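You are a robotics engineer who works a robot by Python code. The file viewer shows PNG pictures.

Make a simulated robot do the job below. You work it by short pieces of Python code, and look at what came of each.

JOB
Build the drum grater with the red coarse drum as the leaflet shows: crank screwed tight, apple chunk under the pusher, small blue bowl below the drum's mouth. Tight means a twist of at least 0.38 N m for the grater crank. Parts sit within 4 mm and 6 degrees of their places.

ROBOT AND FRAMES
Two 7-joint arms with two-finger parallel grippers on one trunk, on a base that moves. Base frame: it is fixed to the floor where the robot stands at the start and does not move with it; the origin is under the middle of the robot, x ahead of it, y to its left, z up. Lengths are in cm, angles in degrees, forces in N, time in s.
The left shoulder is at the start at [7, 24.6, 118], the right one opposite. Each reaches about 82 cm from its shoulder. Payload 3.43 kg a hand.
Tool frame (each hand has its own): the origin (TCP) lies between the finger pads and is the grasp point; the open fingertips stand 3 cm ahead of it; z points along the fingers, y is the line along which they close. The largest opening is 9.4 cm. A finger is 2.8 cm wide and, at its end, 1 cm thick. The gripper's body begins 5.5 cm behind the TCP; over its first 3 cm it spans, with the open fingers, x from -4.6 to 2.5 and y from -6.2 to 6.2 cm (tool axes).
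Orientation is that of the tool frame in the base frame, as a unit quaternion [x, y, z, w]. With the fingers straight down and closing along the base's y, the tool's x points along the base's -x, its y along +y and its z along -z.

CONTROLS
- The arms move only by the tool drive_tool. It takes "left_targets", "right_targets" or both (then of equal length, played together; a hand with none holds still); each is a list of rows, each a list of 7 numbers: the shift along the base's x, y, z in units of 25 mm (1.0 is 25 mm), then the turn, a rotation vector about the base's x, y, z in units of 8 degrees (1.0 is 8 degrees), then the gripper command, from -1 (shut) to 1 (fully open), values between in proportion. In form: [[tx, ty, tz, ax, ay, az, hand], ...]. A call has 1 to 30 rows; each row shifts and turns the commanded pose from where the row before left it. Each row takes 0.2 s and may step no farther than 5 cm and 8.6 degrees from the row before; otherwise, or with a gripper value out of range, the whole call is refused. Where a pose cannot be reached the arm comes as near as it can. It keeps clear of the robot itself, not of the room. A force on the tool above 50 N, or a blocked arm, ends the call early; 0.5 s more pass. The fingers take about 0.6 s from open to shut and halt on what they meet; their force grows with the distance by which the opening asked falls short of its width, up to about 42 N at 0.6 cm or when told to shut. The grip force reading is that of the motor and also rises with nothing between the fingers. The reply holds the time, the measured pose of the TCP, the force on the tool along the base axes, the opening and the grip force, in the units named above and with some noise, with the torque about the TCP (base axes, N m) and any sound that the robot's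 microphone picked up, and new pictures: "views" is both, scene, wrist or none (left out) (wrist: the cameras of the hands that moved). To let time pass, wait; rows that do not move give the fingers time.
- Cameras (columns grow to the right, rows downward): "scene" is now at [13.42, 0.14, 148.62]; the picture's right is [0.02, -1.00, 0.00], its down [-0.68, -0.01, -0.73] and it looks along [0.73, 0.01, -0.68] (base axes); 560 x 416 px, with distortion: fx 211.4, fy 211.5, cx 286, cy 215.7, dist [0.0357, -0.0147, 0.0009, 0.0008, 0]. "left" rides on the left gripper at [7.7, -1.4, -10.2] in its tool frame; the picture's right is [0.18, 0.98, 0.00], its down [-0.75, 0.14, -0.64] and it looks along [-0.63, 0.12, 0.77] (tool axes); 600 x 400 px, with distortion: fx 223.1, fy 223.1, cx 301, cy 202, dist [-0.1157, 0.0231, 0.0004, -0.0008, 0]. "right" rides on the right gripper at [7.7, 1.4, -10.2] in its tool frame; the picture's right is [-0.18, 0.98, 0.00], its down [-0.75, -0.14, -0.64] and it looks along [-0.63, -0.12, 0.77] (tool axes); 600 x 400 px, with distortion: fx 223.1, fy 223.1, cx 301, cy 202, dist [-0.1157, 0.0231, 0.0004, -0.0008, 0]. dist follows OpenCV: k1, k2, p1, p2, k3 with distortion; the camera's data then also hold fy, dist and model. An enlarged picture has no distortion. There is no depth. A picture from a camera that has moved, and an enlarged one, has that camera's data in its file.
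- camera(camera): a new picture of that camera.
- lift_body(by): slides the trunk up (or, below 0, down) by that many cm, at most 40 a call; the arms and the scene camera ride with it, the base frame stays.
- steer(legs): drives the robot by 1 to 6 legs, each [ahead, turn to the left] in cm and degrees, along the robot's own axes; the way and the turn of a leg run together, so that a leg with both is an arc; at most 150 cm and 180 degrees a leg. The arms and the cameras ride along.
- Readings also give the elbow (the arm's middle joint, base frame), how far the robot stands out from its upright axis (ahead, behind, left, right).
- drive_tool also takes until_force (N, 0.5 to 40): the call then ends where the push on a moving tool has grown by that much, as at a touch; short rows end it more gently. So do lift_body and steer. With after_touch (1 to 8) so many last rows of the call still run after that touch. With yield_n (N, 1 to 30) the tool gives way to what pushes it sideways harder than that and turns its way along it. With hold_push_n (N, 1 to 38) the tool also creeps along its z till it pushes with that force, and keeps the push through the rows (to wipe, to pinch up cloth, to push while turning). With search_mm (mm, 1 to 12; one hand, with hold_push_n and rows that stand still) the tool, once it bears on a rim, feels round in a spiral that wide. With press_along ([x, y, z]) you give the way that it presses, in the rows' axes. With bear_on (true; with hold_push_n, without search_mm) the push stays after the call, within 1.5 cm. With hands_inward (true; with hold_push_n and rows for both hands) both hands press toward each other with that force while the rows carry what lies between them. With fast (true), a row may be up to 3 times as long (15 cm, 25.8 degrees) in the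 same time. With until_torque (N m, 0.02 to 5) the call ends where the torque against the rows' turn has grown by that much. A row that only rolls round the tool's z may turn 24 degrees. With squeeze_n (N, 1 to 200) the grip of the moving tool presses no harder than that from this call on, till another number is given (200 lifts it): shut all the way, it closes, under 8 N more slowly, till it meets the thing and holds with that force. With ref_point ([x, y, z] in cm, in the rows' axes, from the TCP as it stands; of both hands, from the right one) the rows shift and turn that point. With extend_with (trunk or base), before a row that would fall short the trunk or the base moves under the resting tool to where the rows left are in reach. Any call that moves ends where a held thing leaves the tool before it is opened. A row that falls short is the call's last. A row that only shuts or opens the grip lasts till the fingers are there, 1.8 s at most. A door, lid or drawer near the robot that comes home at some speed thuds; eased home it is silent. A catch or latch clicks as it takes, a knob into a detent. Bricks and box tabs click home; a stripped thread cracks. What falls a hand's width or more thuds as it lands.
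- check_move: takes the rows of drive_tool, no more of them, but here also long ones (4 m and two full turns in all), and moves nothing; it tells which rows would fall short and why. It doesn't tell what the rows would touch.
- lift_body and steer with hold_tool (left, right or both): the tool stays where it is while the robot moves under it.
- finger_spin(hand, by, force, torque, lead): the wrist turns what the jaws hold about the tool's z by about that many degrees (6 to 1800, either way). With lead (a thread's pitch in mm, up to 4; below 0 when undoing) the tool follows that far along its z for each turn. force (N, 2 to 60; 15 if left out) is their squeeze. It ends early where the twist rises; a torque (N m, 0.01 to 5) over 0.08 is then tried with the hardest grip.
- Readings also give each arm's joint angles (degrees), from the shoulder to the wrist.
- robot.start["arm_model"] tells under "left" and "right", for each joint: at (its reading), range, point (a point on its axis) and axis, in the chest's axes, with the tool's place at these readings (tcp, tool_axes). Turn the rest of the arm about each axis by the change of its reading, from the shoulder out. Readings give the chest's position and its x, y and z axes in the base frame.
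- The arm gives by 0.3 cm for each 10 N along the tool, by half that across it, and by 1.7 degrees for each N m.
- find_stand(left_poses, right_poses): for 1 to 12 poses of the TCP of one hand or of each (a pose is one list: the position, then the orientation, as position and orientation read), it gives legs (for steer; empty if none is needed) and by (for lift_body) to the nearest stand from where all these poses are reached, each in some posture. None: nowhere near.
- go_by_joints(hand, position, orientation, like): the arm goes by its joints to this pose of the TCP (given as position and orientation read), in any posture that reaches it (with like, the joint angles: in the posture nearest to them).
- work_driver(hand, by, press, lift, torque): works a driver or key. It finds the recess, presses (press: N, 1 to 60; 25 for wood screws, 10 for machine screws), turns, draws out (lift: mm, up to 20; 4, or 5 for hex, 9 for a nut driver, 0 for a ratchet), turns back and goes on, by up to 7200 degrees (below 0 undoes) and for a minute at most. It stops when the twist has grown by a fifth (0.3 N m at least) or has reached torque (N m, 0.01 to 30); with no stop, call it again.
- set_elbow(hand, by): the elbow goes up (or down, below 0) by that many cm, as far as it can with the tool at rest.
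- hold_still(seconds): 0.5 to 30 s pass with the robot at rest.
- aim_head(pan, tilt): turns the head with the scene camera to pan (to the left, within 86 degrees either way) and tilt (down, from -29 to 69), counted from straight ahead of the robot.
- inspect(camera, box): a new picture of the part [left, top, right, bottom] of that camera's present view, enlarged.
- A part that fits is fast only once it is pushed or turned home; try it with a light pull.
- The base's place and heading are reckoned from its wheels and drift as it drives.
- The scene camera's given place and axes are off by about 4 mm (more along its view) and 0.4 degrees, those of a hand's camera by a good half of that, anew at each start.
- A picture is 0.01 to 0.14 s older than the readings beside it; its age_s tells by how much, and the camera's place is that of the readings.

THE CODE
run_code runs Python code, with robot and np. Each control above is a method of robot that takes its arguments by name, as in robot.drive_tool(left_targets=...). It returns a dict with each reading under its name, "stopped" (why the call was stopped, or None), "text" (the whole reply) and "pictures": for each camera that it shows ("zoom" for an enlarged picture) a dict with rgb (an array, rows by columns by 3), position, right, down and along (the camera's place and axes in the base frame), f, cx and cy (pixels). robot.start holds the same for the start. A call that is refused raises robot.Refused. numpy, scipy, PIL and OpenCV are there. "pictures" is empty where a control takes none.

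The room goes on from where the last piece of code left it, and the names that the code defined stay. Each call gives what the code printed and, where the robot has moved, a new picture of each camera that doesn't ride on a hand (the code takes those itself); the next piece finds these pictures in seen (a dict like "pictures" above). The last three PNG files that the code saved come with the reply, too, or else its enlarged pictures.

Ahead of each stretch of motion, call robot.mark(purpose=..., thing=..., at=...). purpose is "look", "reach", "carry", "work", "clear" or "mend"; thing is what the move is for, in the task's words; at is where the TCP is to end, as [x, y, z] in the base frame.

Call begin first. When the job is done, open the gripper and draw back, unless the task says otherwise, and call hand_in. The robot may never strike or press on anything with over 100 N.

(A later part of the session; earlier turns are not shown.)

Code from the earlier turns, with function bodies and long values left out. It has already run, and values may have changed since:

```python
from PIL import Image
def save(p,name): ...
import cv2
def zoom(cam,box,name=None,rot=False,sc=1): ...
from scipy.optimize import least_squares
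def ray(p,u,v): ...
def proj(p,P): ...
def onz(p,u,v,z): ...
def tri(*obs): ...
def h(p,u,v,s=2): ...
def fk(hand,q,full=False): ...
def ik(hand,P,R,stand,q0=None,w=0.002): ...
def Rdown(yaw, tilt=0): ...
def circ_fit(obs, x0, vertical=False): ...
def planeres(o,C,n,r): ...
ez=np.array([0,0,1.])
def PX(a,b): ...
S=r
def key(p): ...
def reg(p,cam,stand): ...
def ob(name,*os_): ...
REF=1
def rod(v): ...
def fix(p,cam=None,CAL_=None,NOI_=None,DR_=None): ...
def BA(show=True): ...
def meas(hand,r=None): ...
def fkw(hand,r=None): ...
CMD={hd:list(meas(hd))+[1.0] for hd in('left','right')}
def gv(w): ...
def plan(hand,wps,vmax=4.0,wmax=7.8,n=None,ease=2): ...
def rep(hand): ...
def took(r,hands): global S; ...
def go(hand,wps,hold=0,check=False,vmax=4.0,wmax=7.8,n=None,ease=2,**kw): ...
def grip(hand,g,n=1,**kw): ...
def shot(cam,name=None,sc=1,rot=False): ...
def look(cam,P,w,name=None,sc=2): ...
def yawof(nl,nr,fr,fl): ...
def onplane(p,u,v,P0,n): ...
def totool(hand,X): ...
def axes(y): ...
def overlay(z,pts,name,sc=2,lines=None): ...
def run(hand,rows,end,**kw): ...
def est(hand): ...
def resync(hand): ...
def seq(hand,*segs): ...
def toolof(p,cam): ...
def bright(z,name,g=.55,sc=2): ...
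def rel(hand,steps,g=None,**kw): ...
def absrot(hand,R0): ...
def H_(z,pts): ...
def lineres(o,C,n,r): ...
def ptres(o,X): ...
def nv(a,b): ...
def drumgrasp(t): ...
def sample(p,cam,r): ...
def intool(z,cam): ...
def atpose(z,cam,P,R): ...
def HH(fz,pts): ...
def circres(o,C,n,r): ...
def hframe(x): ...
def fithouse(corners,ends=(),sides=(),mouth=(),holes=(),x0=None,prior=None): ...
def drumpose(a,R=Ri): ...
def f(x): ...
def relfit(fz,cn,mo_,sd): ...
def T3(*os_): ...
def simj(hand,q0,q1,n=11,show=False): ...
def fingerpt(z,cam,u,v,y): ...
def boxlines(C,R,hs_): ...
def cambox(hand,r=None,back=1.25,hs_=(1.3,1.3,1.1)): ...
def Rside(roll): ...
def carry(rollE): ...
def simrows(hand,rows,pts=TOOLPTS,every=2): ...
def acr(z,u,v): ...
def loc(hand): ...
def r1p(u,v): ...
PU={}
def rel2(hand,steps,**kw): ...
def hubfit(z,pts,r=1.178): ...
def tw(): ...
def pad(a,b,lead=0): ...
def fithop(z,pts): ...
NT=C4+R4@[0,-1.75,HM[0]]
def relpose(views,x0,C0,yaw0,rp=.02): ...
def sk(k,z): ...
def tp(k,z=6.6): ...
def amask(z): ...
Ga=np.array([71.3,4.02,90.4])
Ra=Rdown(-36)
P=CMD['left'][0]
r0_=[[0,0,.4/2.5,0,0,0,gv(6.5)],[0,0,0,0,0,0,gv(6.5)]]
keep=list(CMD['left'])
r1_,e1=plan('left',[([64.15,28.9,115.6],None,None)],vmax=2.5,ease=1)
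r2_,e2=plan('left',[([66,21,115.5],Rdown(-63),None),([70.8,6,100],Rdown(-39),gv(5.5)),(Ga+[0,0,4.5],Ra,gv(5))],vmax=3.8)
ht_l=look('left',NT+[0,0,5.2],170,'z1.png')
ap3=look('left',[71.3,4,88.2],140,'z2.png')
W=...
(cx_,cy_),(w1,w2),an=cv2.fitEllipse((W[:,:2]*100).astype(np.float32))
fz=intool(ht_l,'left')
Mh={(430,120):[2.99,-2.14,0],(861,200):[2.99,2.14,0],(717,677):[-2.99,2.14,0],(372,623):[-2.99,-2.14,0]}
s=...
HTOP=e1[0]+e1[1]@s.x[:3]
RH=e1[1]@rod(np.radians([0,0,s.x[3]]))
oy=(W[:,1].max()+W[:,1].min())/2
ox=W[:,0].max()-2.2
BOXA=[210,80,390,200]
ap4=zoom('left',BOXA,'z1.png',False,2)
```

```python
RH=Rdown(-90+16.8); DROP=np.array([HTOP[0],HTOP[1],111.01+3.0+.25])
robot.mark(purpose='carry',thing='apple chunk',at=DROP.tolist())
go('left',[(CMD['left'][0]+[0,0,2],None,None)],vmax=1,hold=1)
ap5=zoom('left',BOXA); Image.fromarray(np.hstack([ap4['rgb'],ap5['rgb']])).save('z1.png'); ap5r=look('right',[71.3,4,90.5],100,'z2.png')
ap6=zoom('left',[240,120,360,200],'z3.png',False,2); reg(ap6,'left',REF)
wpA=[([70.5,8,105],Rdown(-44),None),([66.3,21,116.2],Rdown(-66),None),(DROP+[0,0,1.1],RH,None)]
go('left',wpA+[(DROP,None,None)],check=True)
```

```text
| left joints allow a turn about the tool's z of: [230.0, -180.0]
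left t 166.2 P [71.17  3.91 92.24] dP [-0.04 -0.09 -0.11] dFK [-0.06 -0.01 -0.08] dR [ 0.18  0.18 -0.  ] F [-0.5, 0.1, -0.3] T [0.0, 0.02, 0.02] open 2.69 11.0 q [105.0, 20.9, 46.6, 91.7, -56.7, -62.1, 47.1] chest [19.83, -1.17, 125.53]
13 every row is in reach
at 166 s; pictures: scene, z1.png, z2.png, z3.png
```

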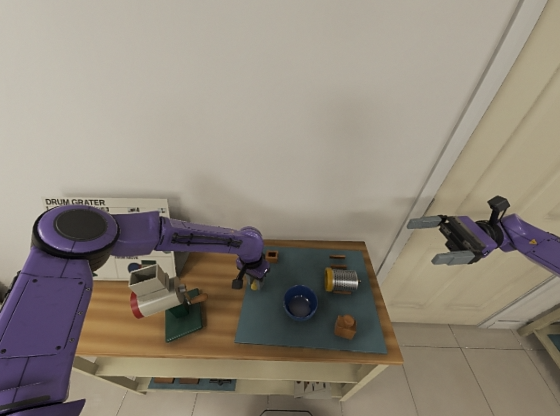

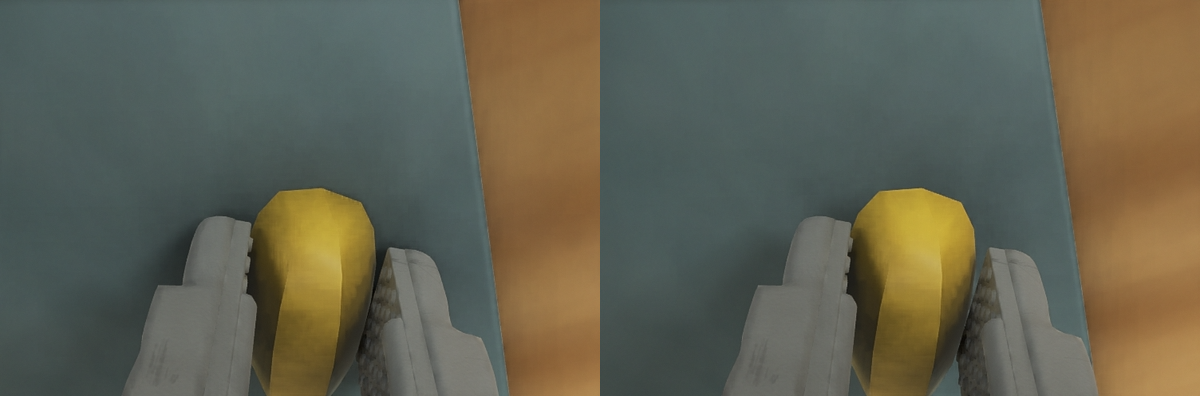

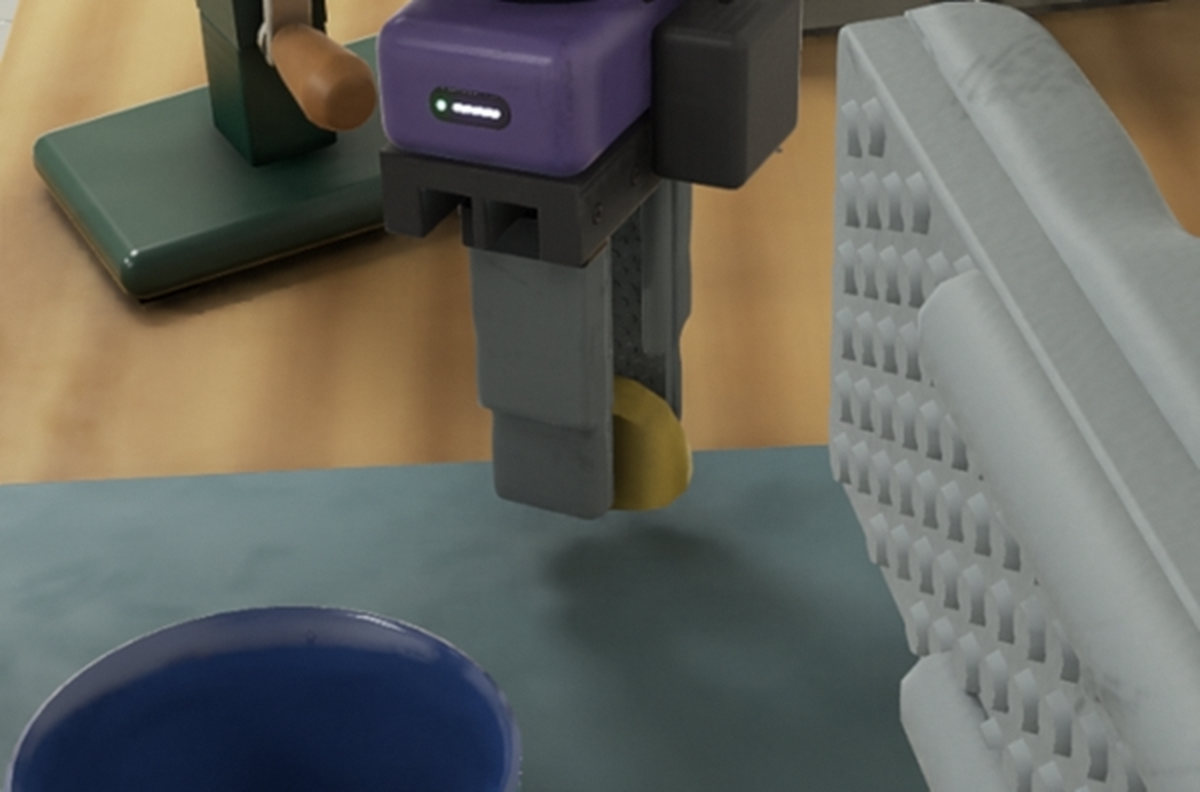

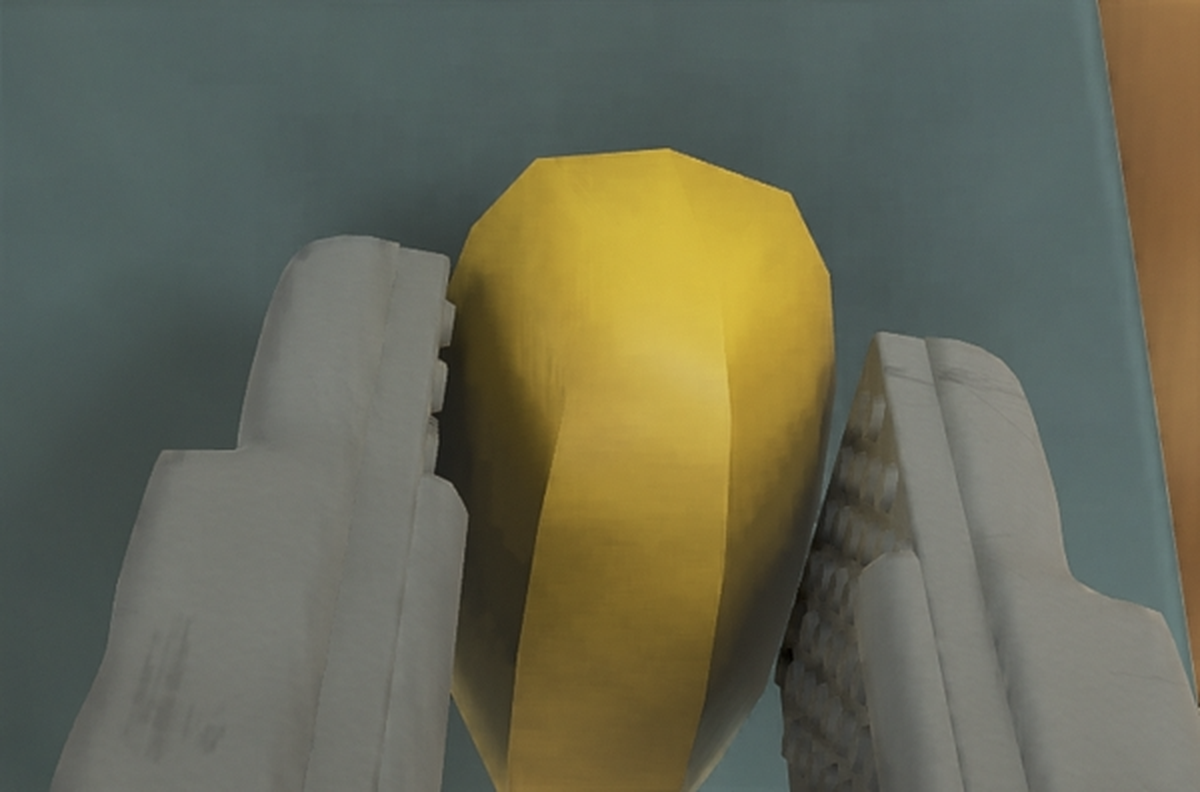

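```python
print(onplane(*h(intool(ap6,'left'),668,149),[0,0,2.95],ez))
DROP=DROP+.15*RH[:,0]
wpA[-1]=(DROP+[0,0,.7],RH,None)
go('left',wpA,vmax=3.5,ease=3)
ap7=zoom('left',[225,100,375,220],'z1.png',False,2); reg(ap7,'left',REF); ap7s=look('scene',HTOP,56,'z2.png'); ap7r=look('right',HTOP,100,'z3.png')
```

```text
[ 2.18 -0.18  2.95]
  | left joints allow a turn about the tool's z of: [180.0, -170.0]
left t 169.7 P [ 64.05  28.97 114.82] dP [-0.01 -0.02 -0.14] dFK [ 0.07 -0.05 -0.12] dR [ 0.18 -0.14  0.35] F [0.6, 0.6, -0.3] T [0.02, 0.01, -0.02] open 2.69 10.9 q [147.5, 80.4, 43.9, 121.1, -38.4, -117.0, 10.5] chest [19.76, -1.1, 125.43]
at 170 s; pictures: scene, z1.png, z2.png, z3.png
```

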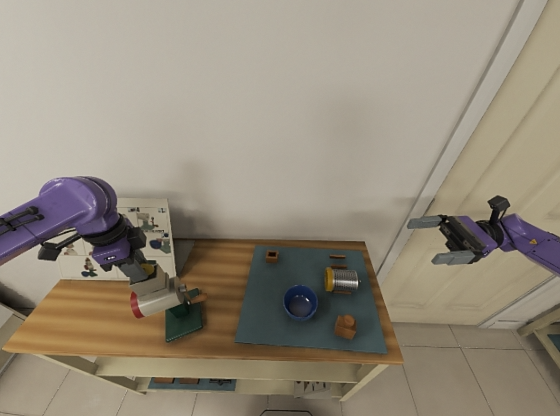

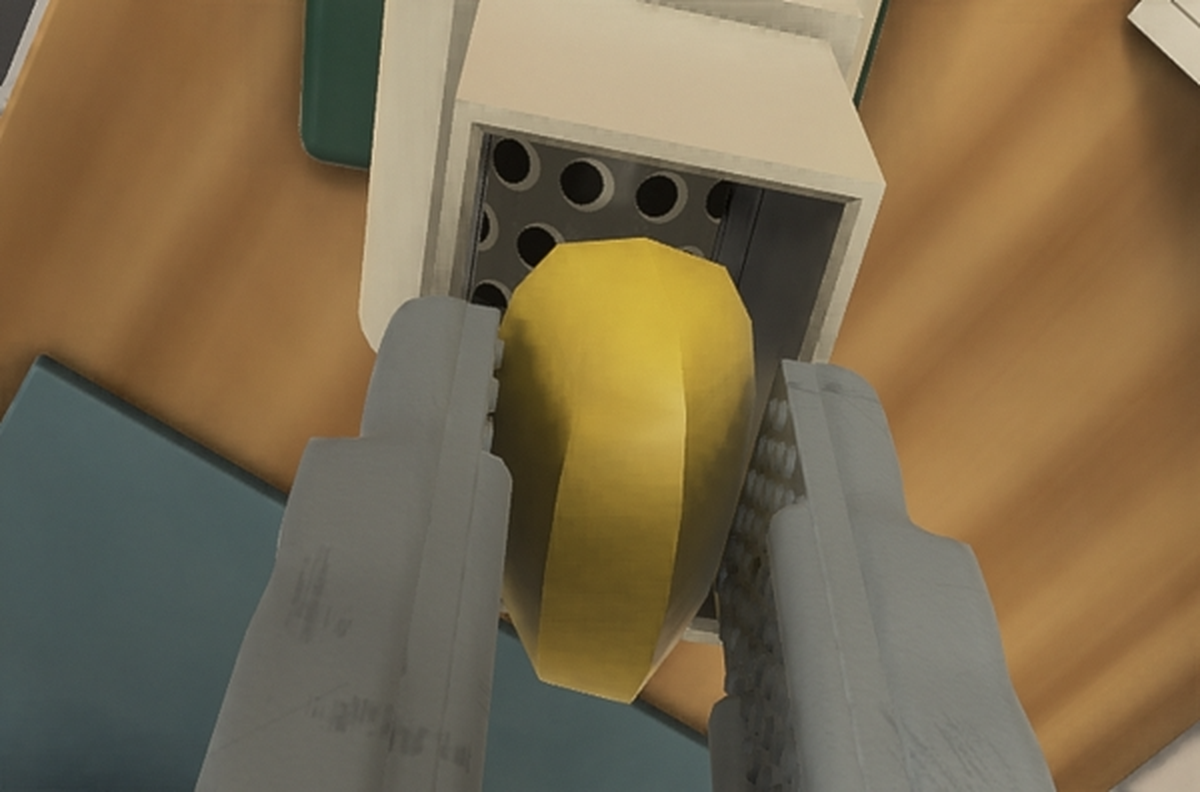

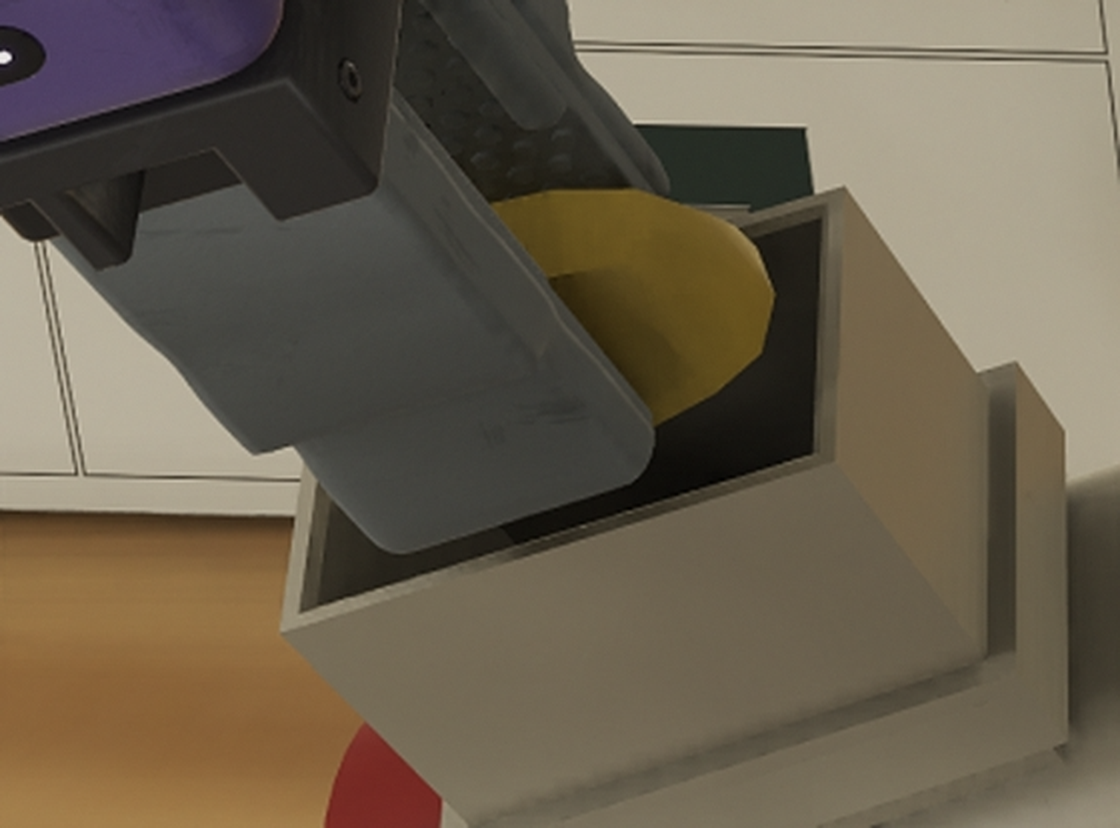

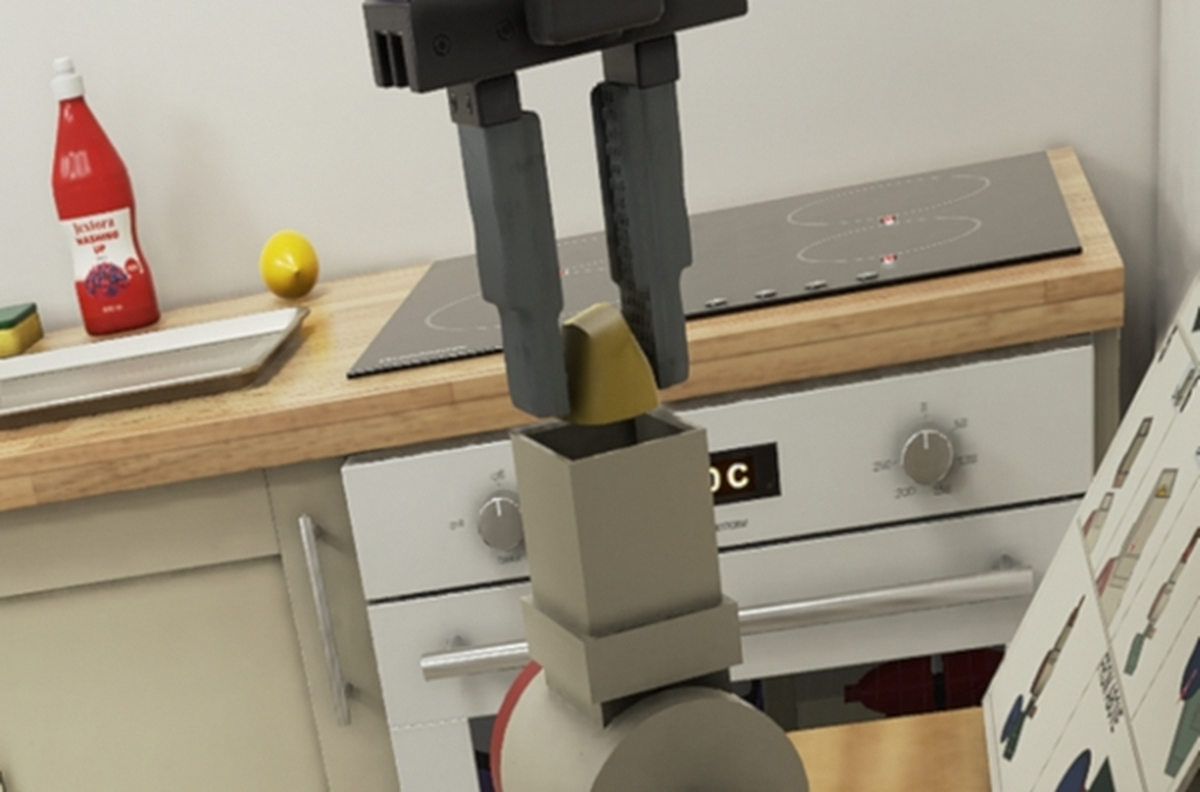

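```python
print(CMD['left'][0], CMD['left'][2], DROP)
print(meas('left'))
print(S['text'])
```

```text
[ 64.06  28.99 114.96] -1 [ 64.06  28.99 114.26]
(array([ 64.05,  28.97, 114.82]), array([[-0.29,  0.96,  0.  ],
       [ 0.96,  0.29,  0.  ],
       [ 0.  ,  0.  , -1.  ]]))
time: 169.7
left_position: [64.05, 28.97, 114.82]
left_orientation: [0.594, 0.805, 0.002, 0.0]
left_contact_force: [0.6, 0.6, -0.3]
left_wrist_torque: [0.02, 0.01, -0.02]
left_opening: 2.69
left_grasp_force: 10.9
left_joint angles: [147.5, 80.4, 43.9, 121.1, -38.4, -117.0, 10.5]
left_elbow: [38.02, 49.73, 129.95]
right_position: [61.97, -40.06, 118.35]
right_orientation: [0.496, 0.507, 0.499, -0.498]
right_contact_force: [-0.1, 0.4, -0.6]
right_wrist_torque: [-0.02, 0.02, -0.01]
right_opening: 9.4
right_grasp_force: 0.0
right_joint angles: [117.1, 74.7, 45.1, 83.0, 45.6, -113.4, 109.1]
right_elbow: [29.96, -54.85, 128.02]
left joints allow a turn about the tool's z of: [180.0, -170.0]
trunk travel left (down, up): [-83.6, 0.4]
robot x, y, heading: [19.72, -1.35, -6.4]
stands out: [54.2, 27.2, 60.0, 59.5]
chest position: [19.76, -1.1, 125.43]
chest axes: [[0.9935, -0.1141, 0.0], [0.1141, 0.9935, -0.0002], [0.0, 0.0002, 1.0]]
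head pan, tilt: [1.0, 42.8]
at 170 s; pictures: none, as the robot has not moved
```

```python
p=shot('left','a1.png',2)
z=look('scene',HTOP+[0,0,-2],100,'a2.png')
z2=look('right',HTOP+[0,0,-2],100,'a3.png')
```

```text
at 170 s; pictures: a1.png, a2.png, a3.png
```

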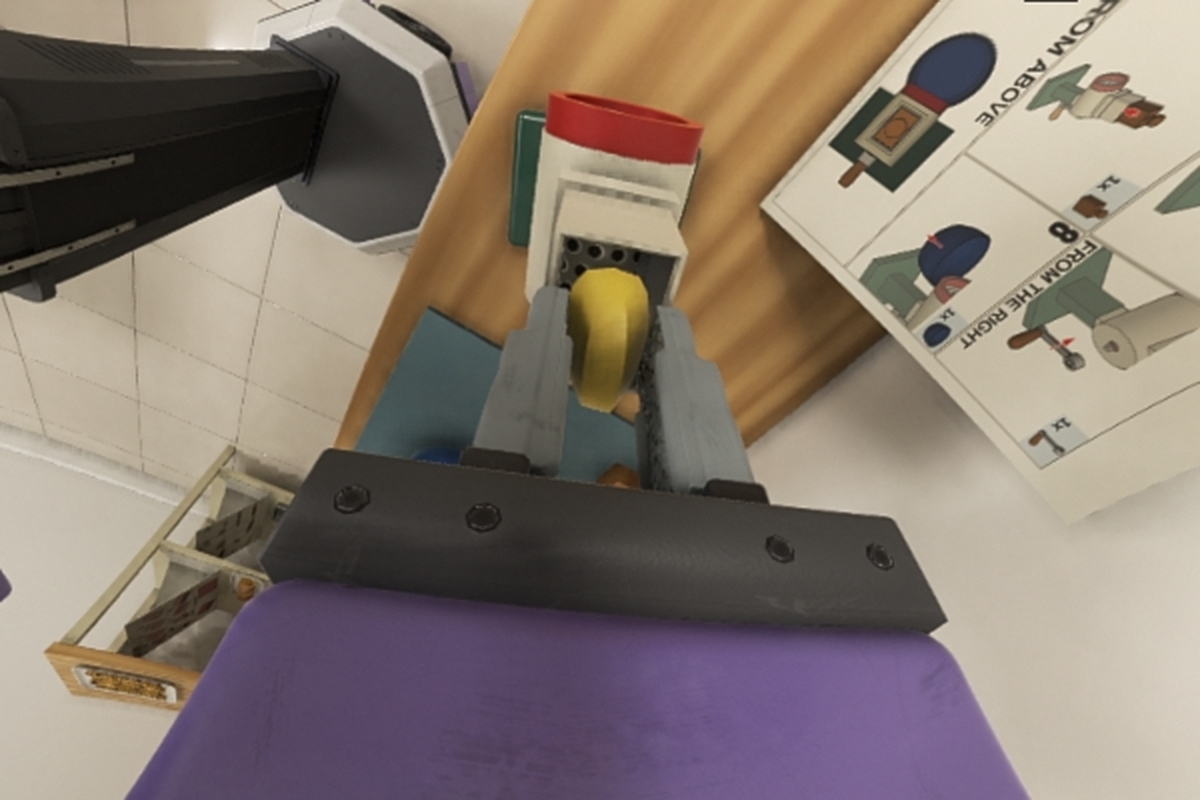

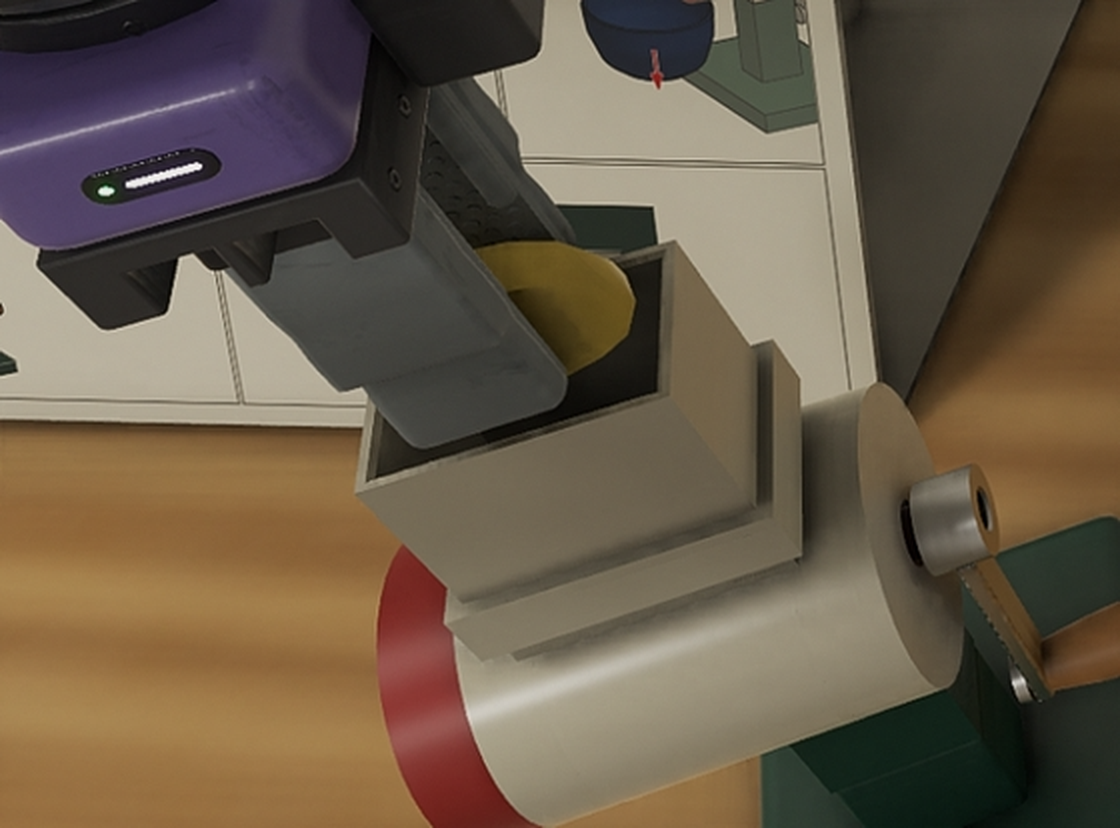

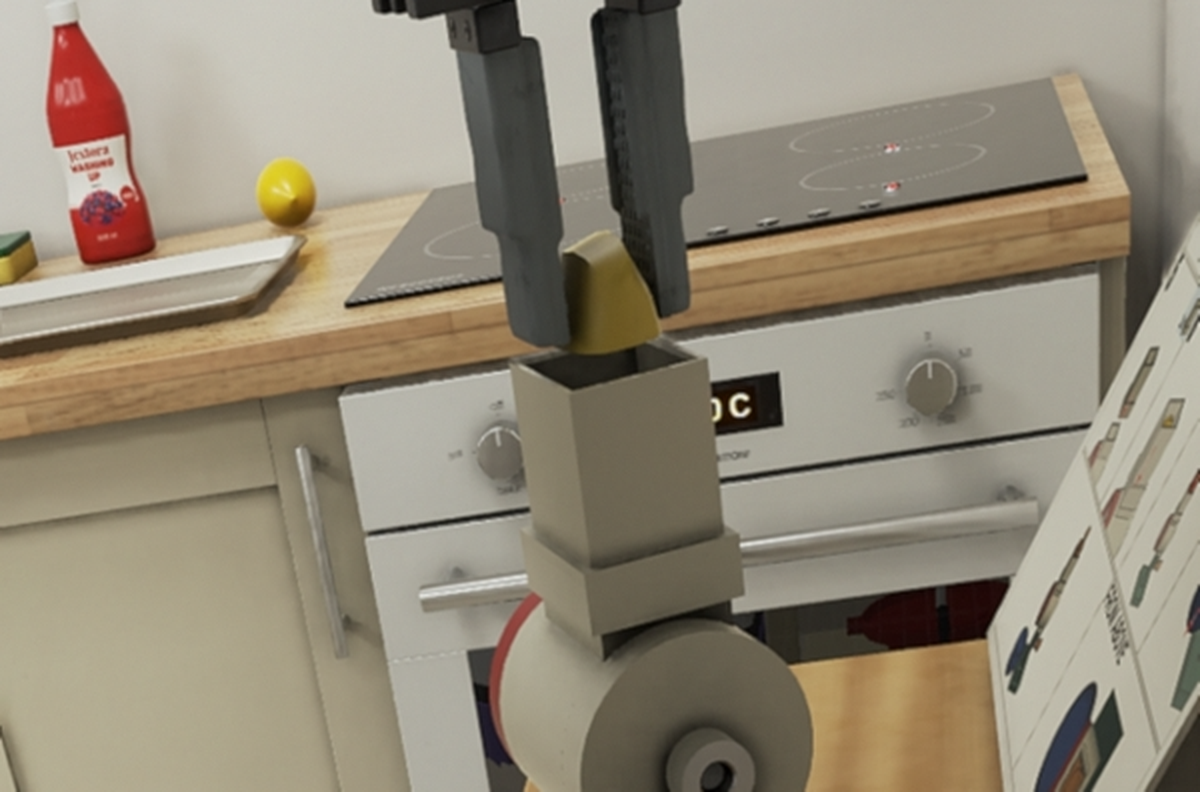

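```python
robot.mark(purpose='carry',thing='apple chunk into the hopper',at=[float(x) for x in DROP+[0,0,0.1]])
r=rel2('left',[([0,0,-0.6],0,3,-1)],until_force=5)
print(r['stopped'],r['left_position'],r['left_contact_force'])
z2=look('right',HTOP+[0,0,-1],70,'a3.png')
z=look('scene',HTOP+[0,0,-1],70,'a2.png')
```

```text
| left joints allow a turn about the tool's z of: [180.0, -170.0]
left t 170.7 P [ 64.08  28.85 114.22] dP [ 0.02 -0.14 -0.14] dFK [-0.01 -0.07 -0.02] dR [ 0.28 -0.21  0.45] F [-0.2, -0.1, -0.5] T [0.02, -0.01, -0.01] open 2.66 10.9 q [147.1, 80.7, 43.6, 121.5, -39.3, -116.4, 10.4] chest [19.77, -1.12, 125.43]
None [64.08, 28.85, 114.22] [-0.2, -0.1, -0.5]
at 171 s; pictures: scene, a3.png, a2.png
```

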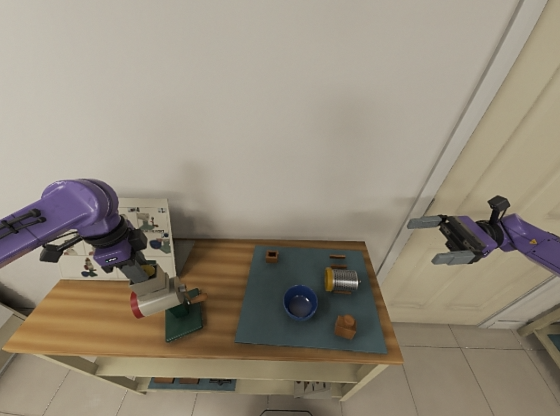

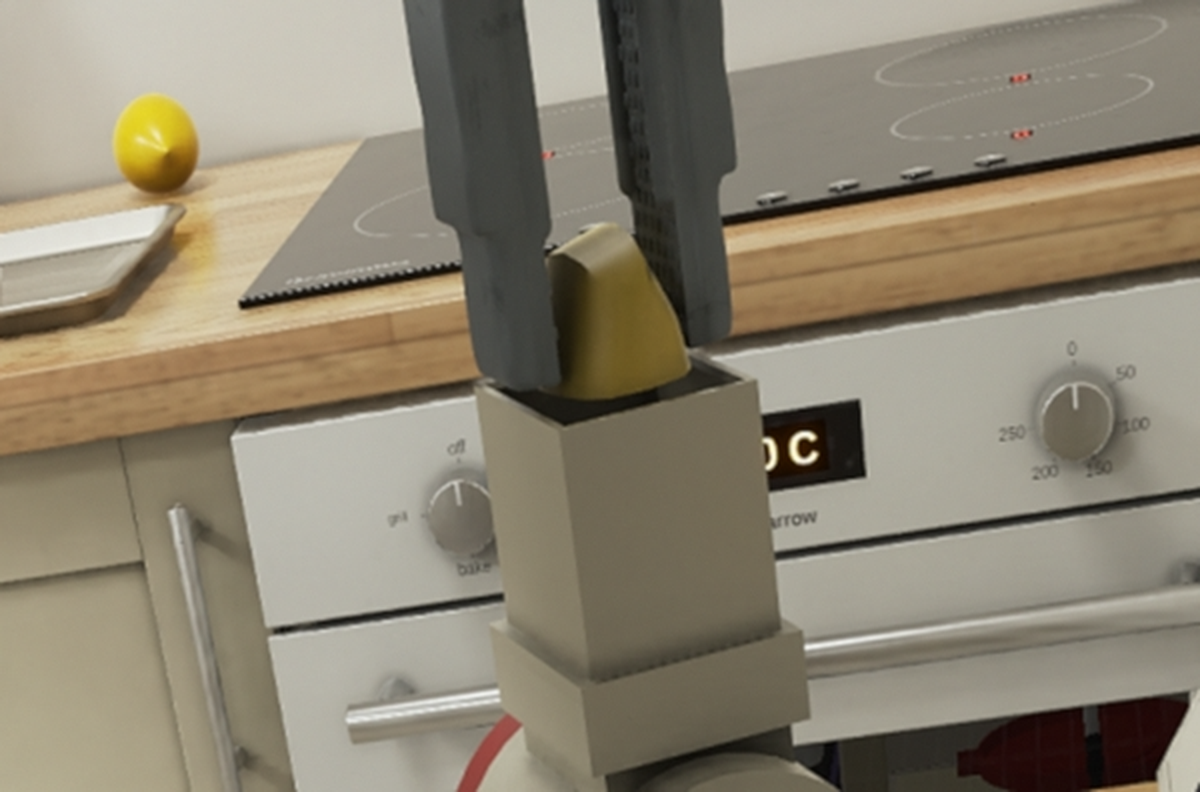

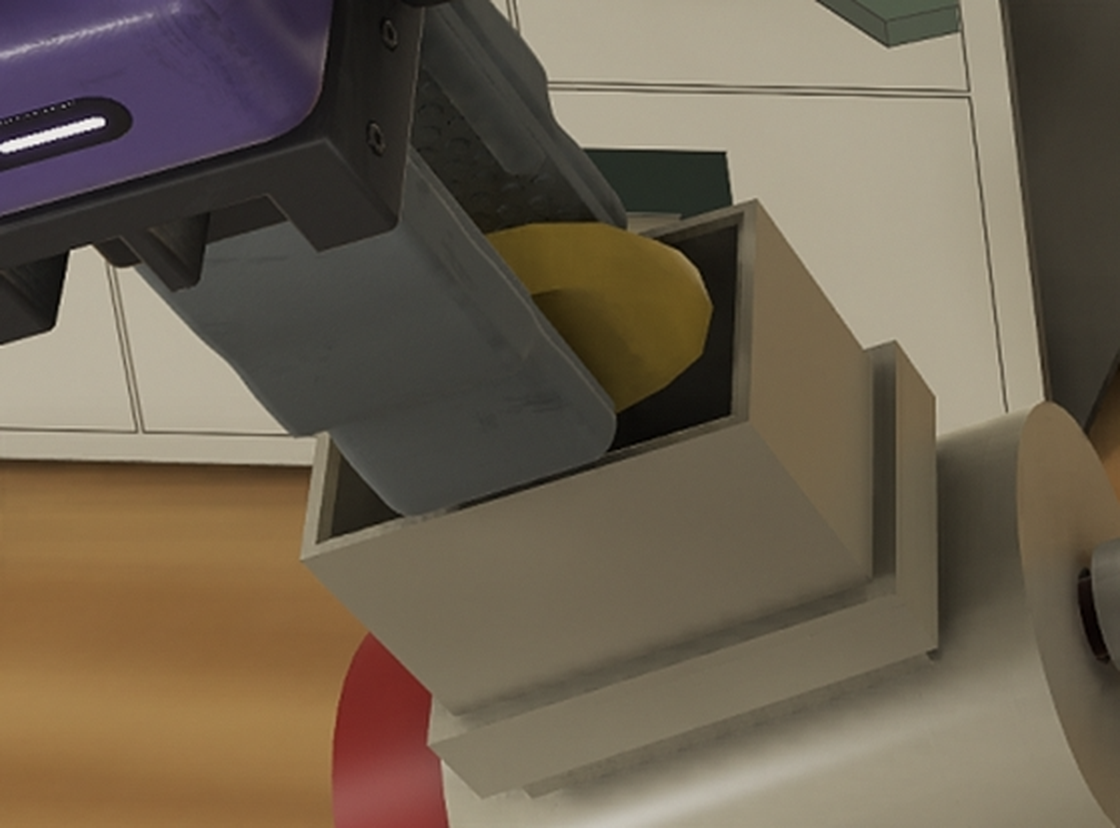

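```python
robot.mark(purpose='clear',thing='apple chunk',at=[float(x) for x in CMD['left'][0]])
r=grip('left',gv(3.6),n=3)
print(r['text'])
p=shot('left','a1.png',2)
z=look('left',HTOP+[0,0,-3],150,'a2.png')
```

```text
| left_mean force: [0.05, -0.07, -0.29]
  | right_mean force: [-0.27, 0.2, -0.16]
  | left joints allow a turn about the tool's z of: [180.0, -170.0]
left t 171.6 P [ 64.09  28.85 114.2 ] dP [ 0.03 -0.14 -0.16] dFK [-0.01 -0.07 -0.02] dR [ 0.25 -0.04  0.45] F [-0.3, 0.1, 0.0] T [-0.01, -0.04, 0.0] open 3.57 0.0 q [147.1, 80.7, 43.6, 121.5, -39.3, -116.4, 10.3] chest [19.77, -1.13, 125.43]
time: 171.6
left_position: [64.09, 28.85, 114.2]
left_orientation: [0.593, 0.805, 0.002, -0.001]
left_contact_force: [-0.3, 0.1, 0.0]
left_mean force: [0.05, -0.07, -0.29]
left_wrist_torque: [-0.01, -0.04, 0.0]
left_opening: 3.57
left_grasp_force: 0.0
left_joint angles: [147.1, 80.7, 43.6, 121.5, -39.3, -116.4, 10.3]
left_elbow: [38.46, 49.87, 130.06]
right_position: [61.98, -40.09, 118.34]
right_orientation: [0.497, 0.506, 0.5, -0.497]
right_contact_force: [0.1, -0.2, 0.0]
right_mean force: [-0.27, 0.2, -0.16]
right_wrist_torque: [0.0, 0.03, 0.01]
right_opening: 9.4
right_grasp_force: 0.0
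right_joint angles: [117.1, 74.7, 45.1, 83.0, 45.6, -113.4, 109.1]
right_elbow: [29.96, -54.85, 128.02]
left joints allow a turn about the tool's z of: [180.0, -170.0]
trunk travel left (down, up): [-83.6, 0.4]
robot x, y, heading: [19.72, -1.35, -6.4]
stands out: [54.2, 27.2, 60.0, 59.5]
chest position: [19.77, -1.13, 125.43]
chest axes: [[0.9935, -0.1141, -0.0001], [0.1141, 0.9935, 0.0001], [0.0001, -0.0001, 1.0]]
head pan, tilt: [1.0, 42.8]
at 172 s; pictures: scene, a1.png, a2.png
```

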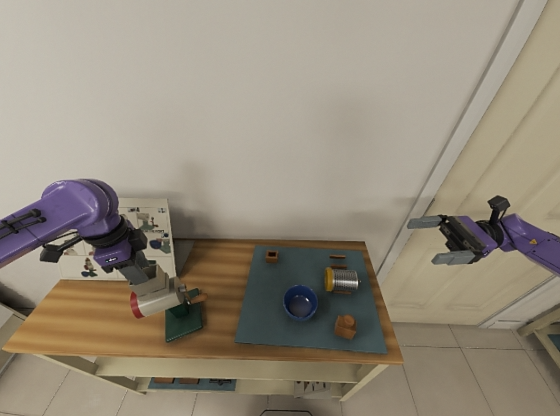

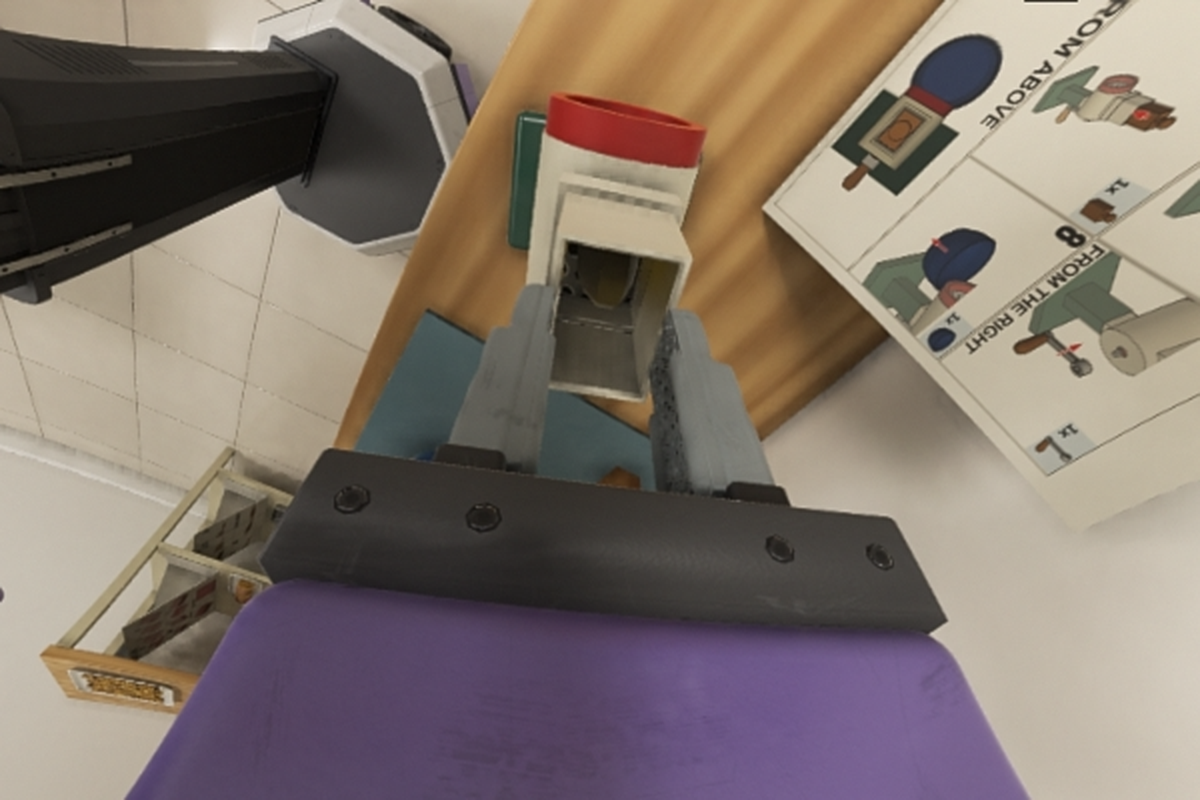

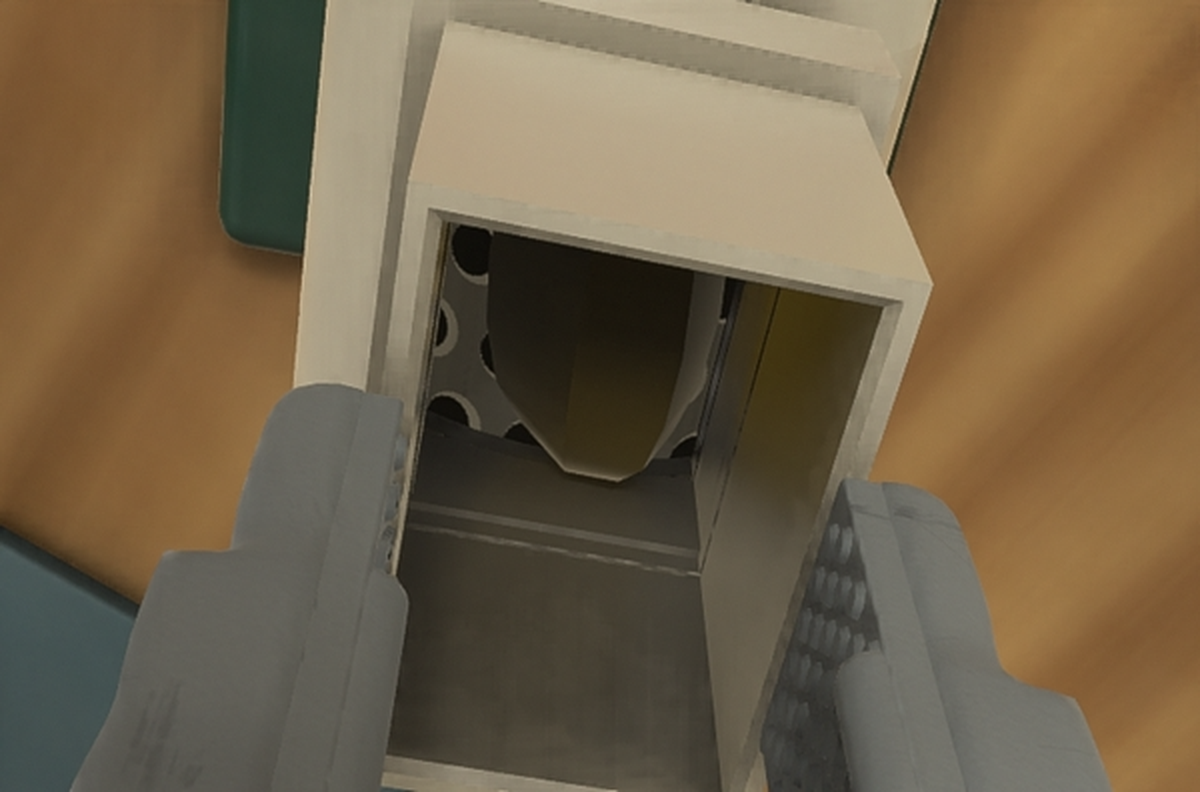

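```python
zh=zoom('left',[225,105,375,205],'a1.png',False,2); reg(zh,'left',REF)
PH0,RH0=meas('left'); CH0=CMD['left'][0].copy()
zp=look('scene',[54.5,-21.87,91.5],60,'a2.png')
zpr=look('right',[54.5,-21.87,91.5],120,'a3.png')
print(PU)
```

```text
{'knob': array([ 54.5 , -21.88,  95.37]), 'fl': array([ 57.07, -20.13,  93.07]), 'fr': array([ 55.14, -24.83,  93.11]), 'bnl': array([ 53.89, -18.86,  87.36]), 'bnr': array([ 52.05, -23.55,  87.25])}
at 172 s; pictures: a1.png, a2.png, a3.png
```

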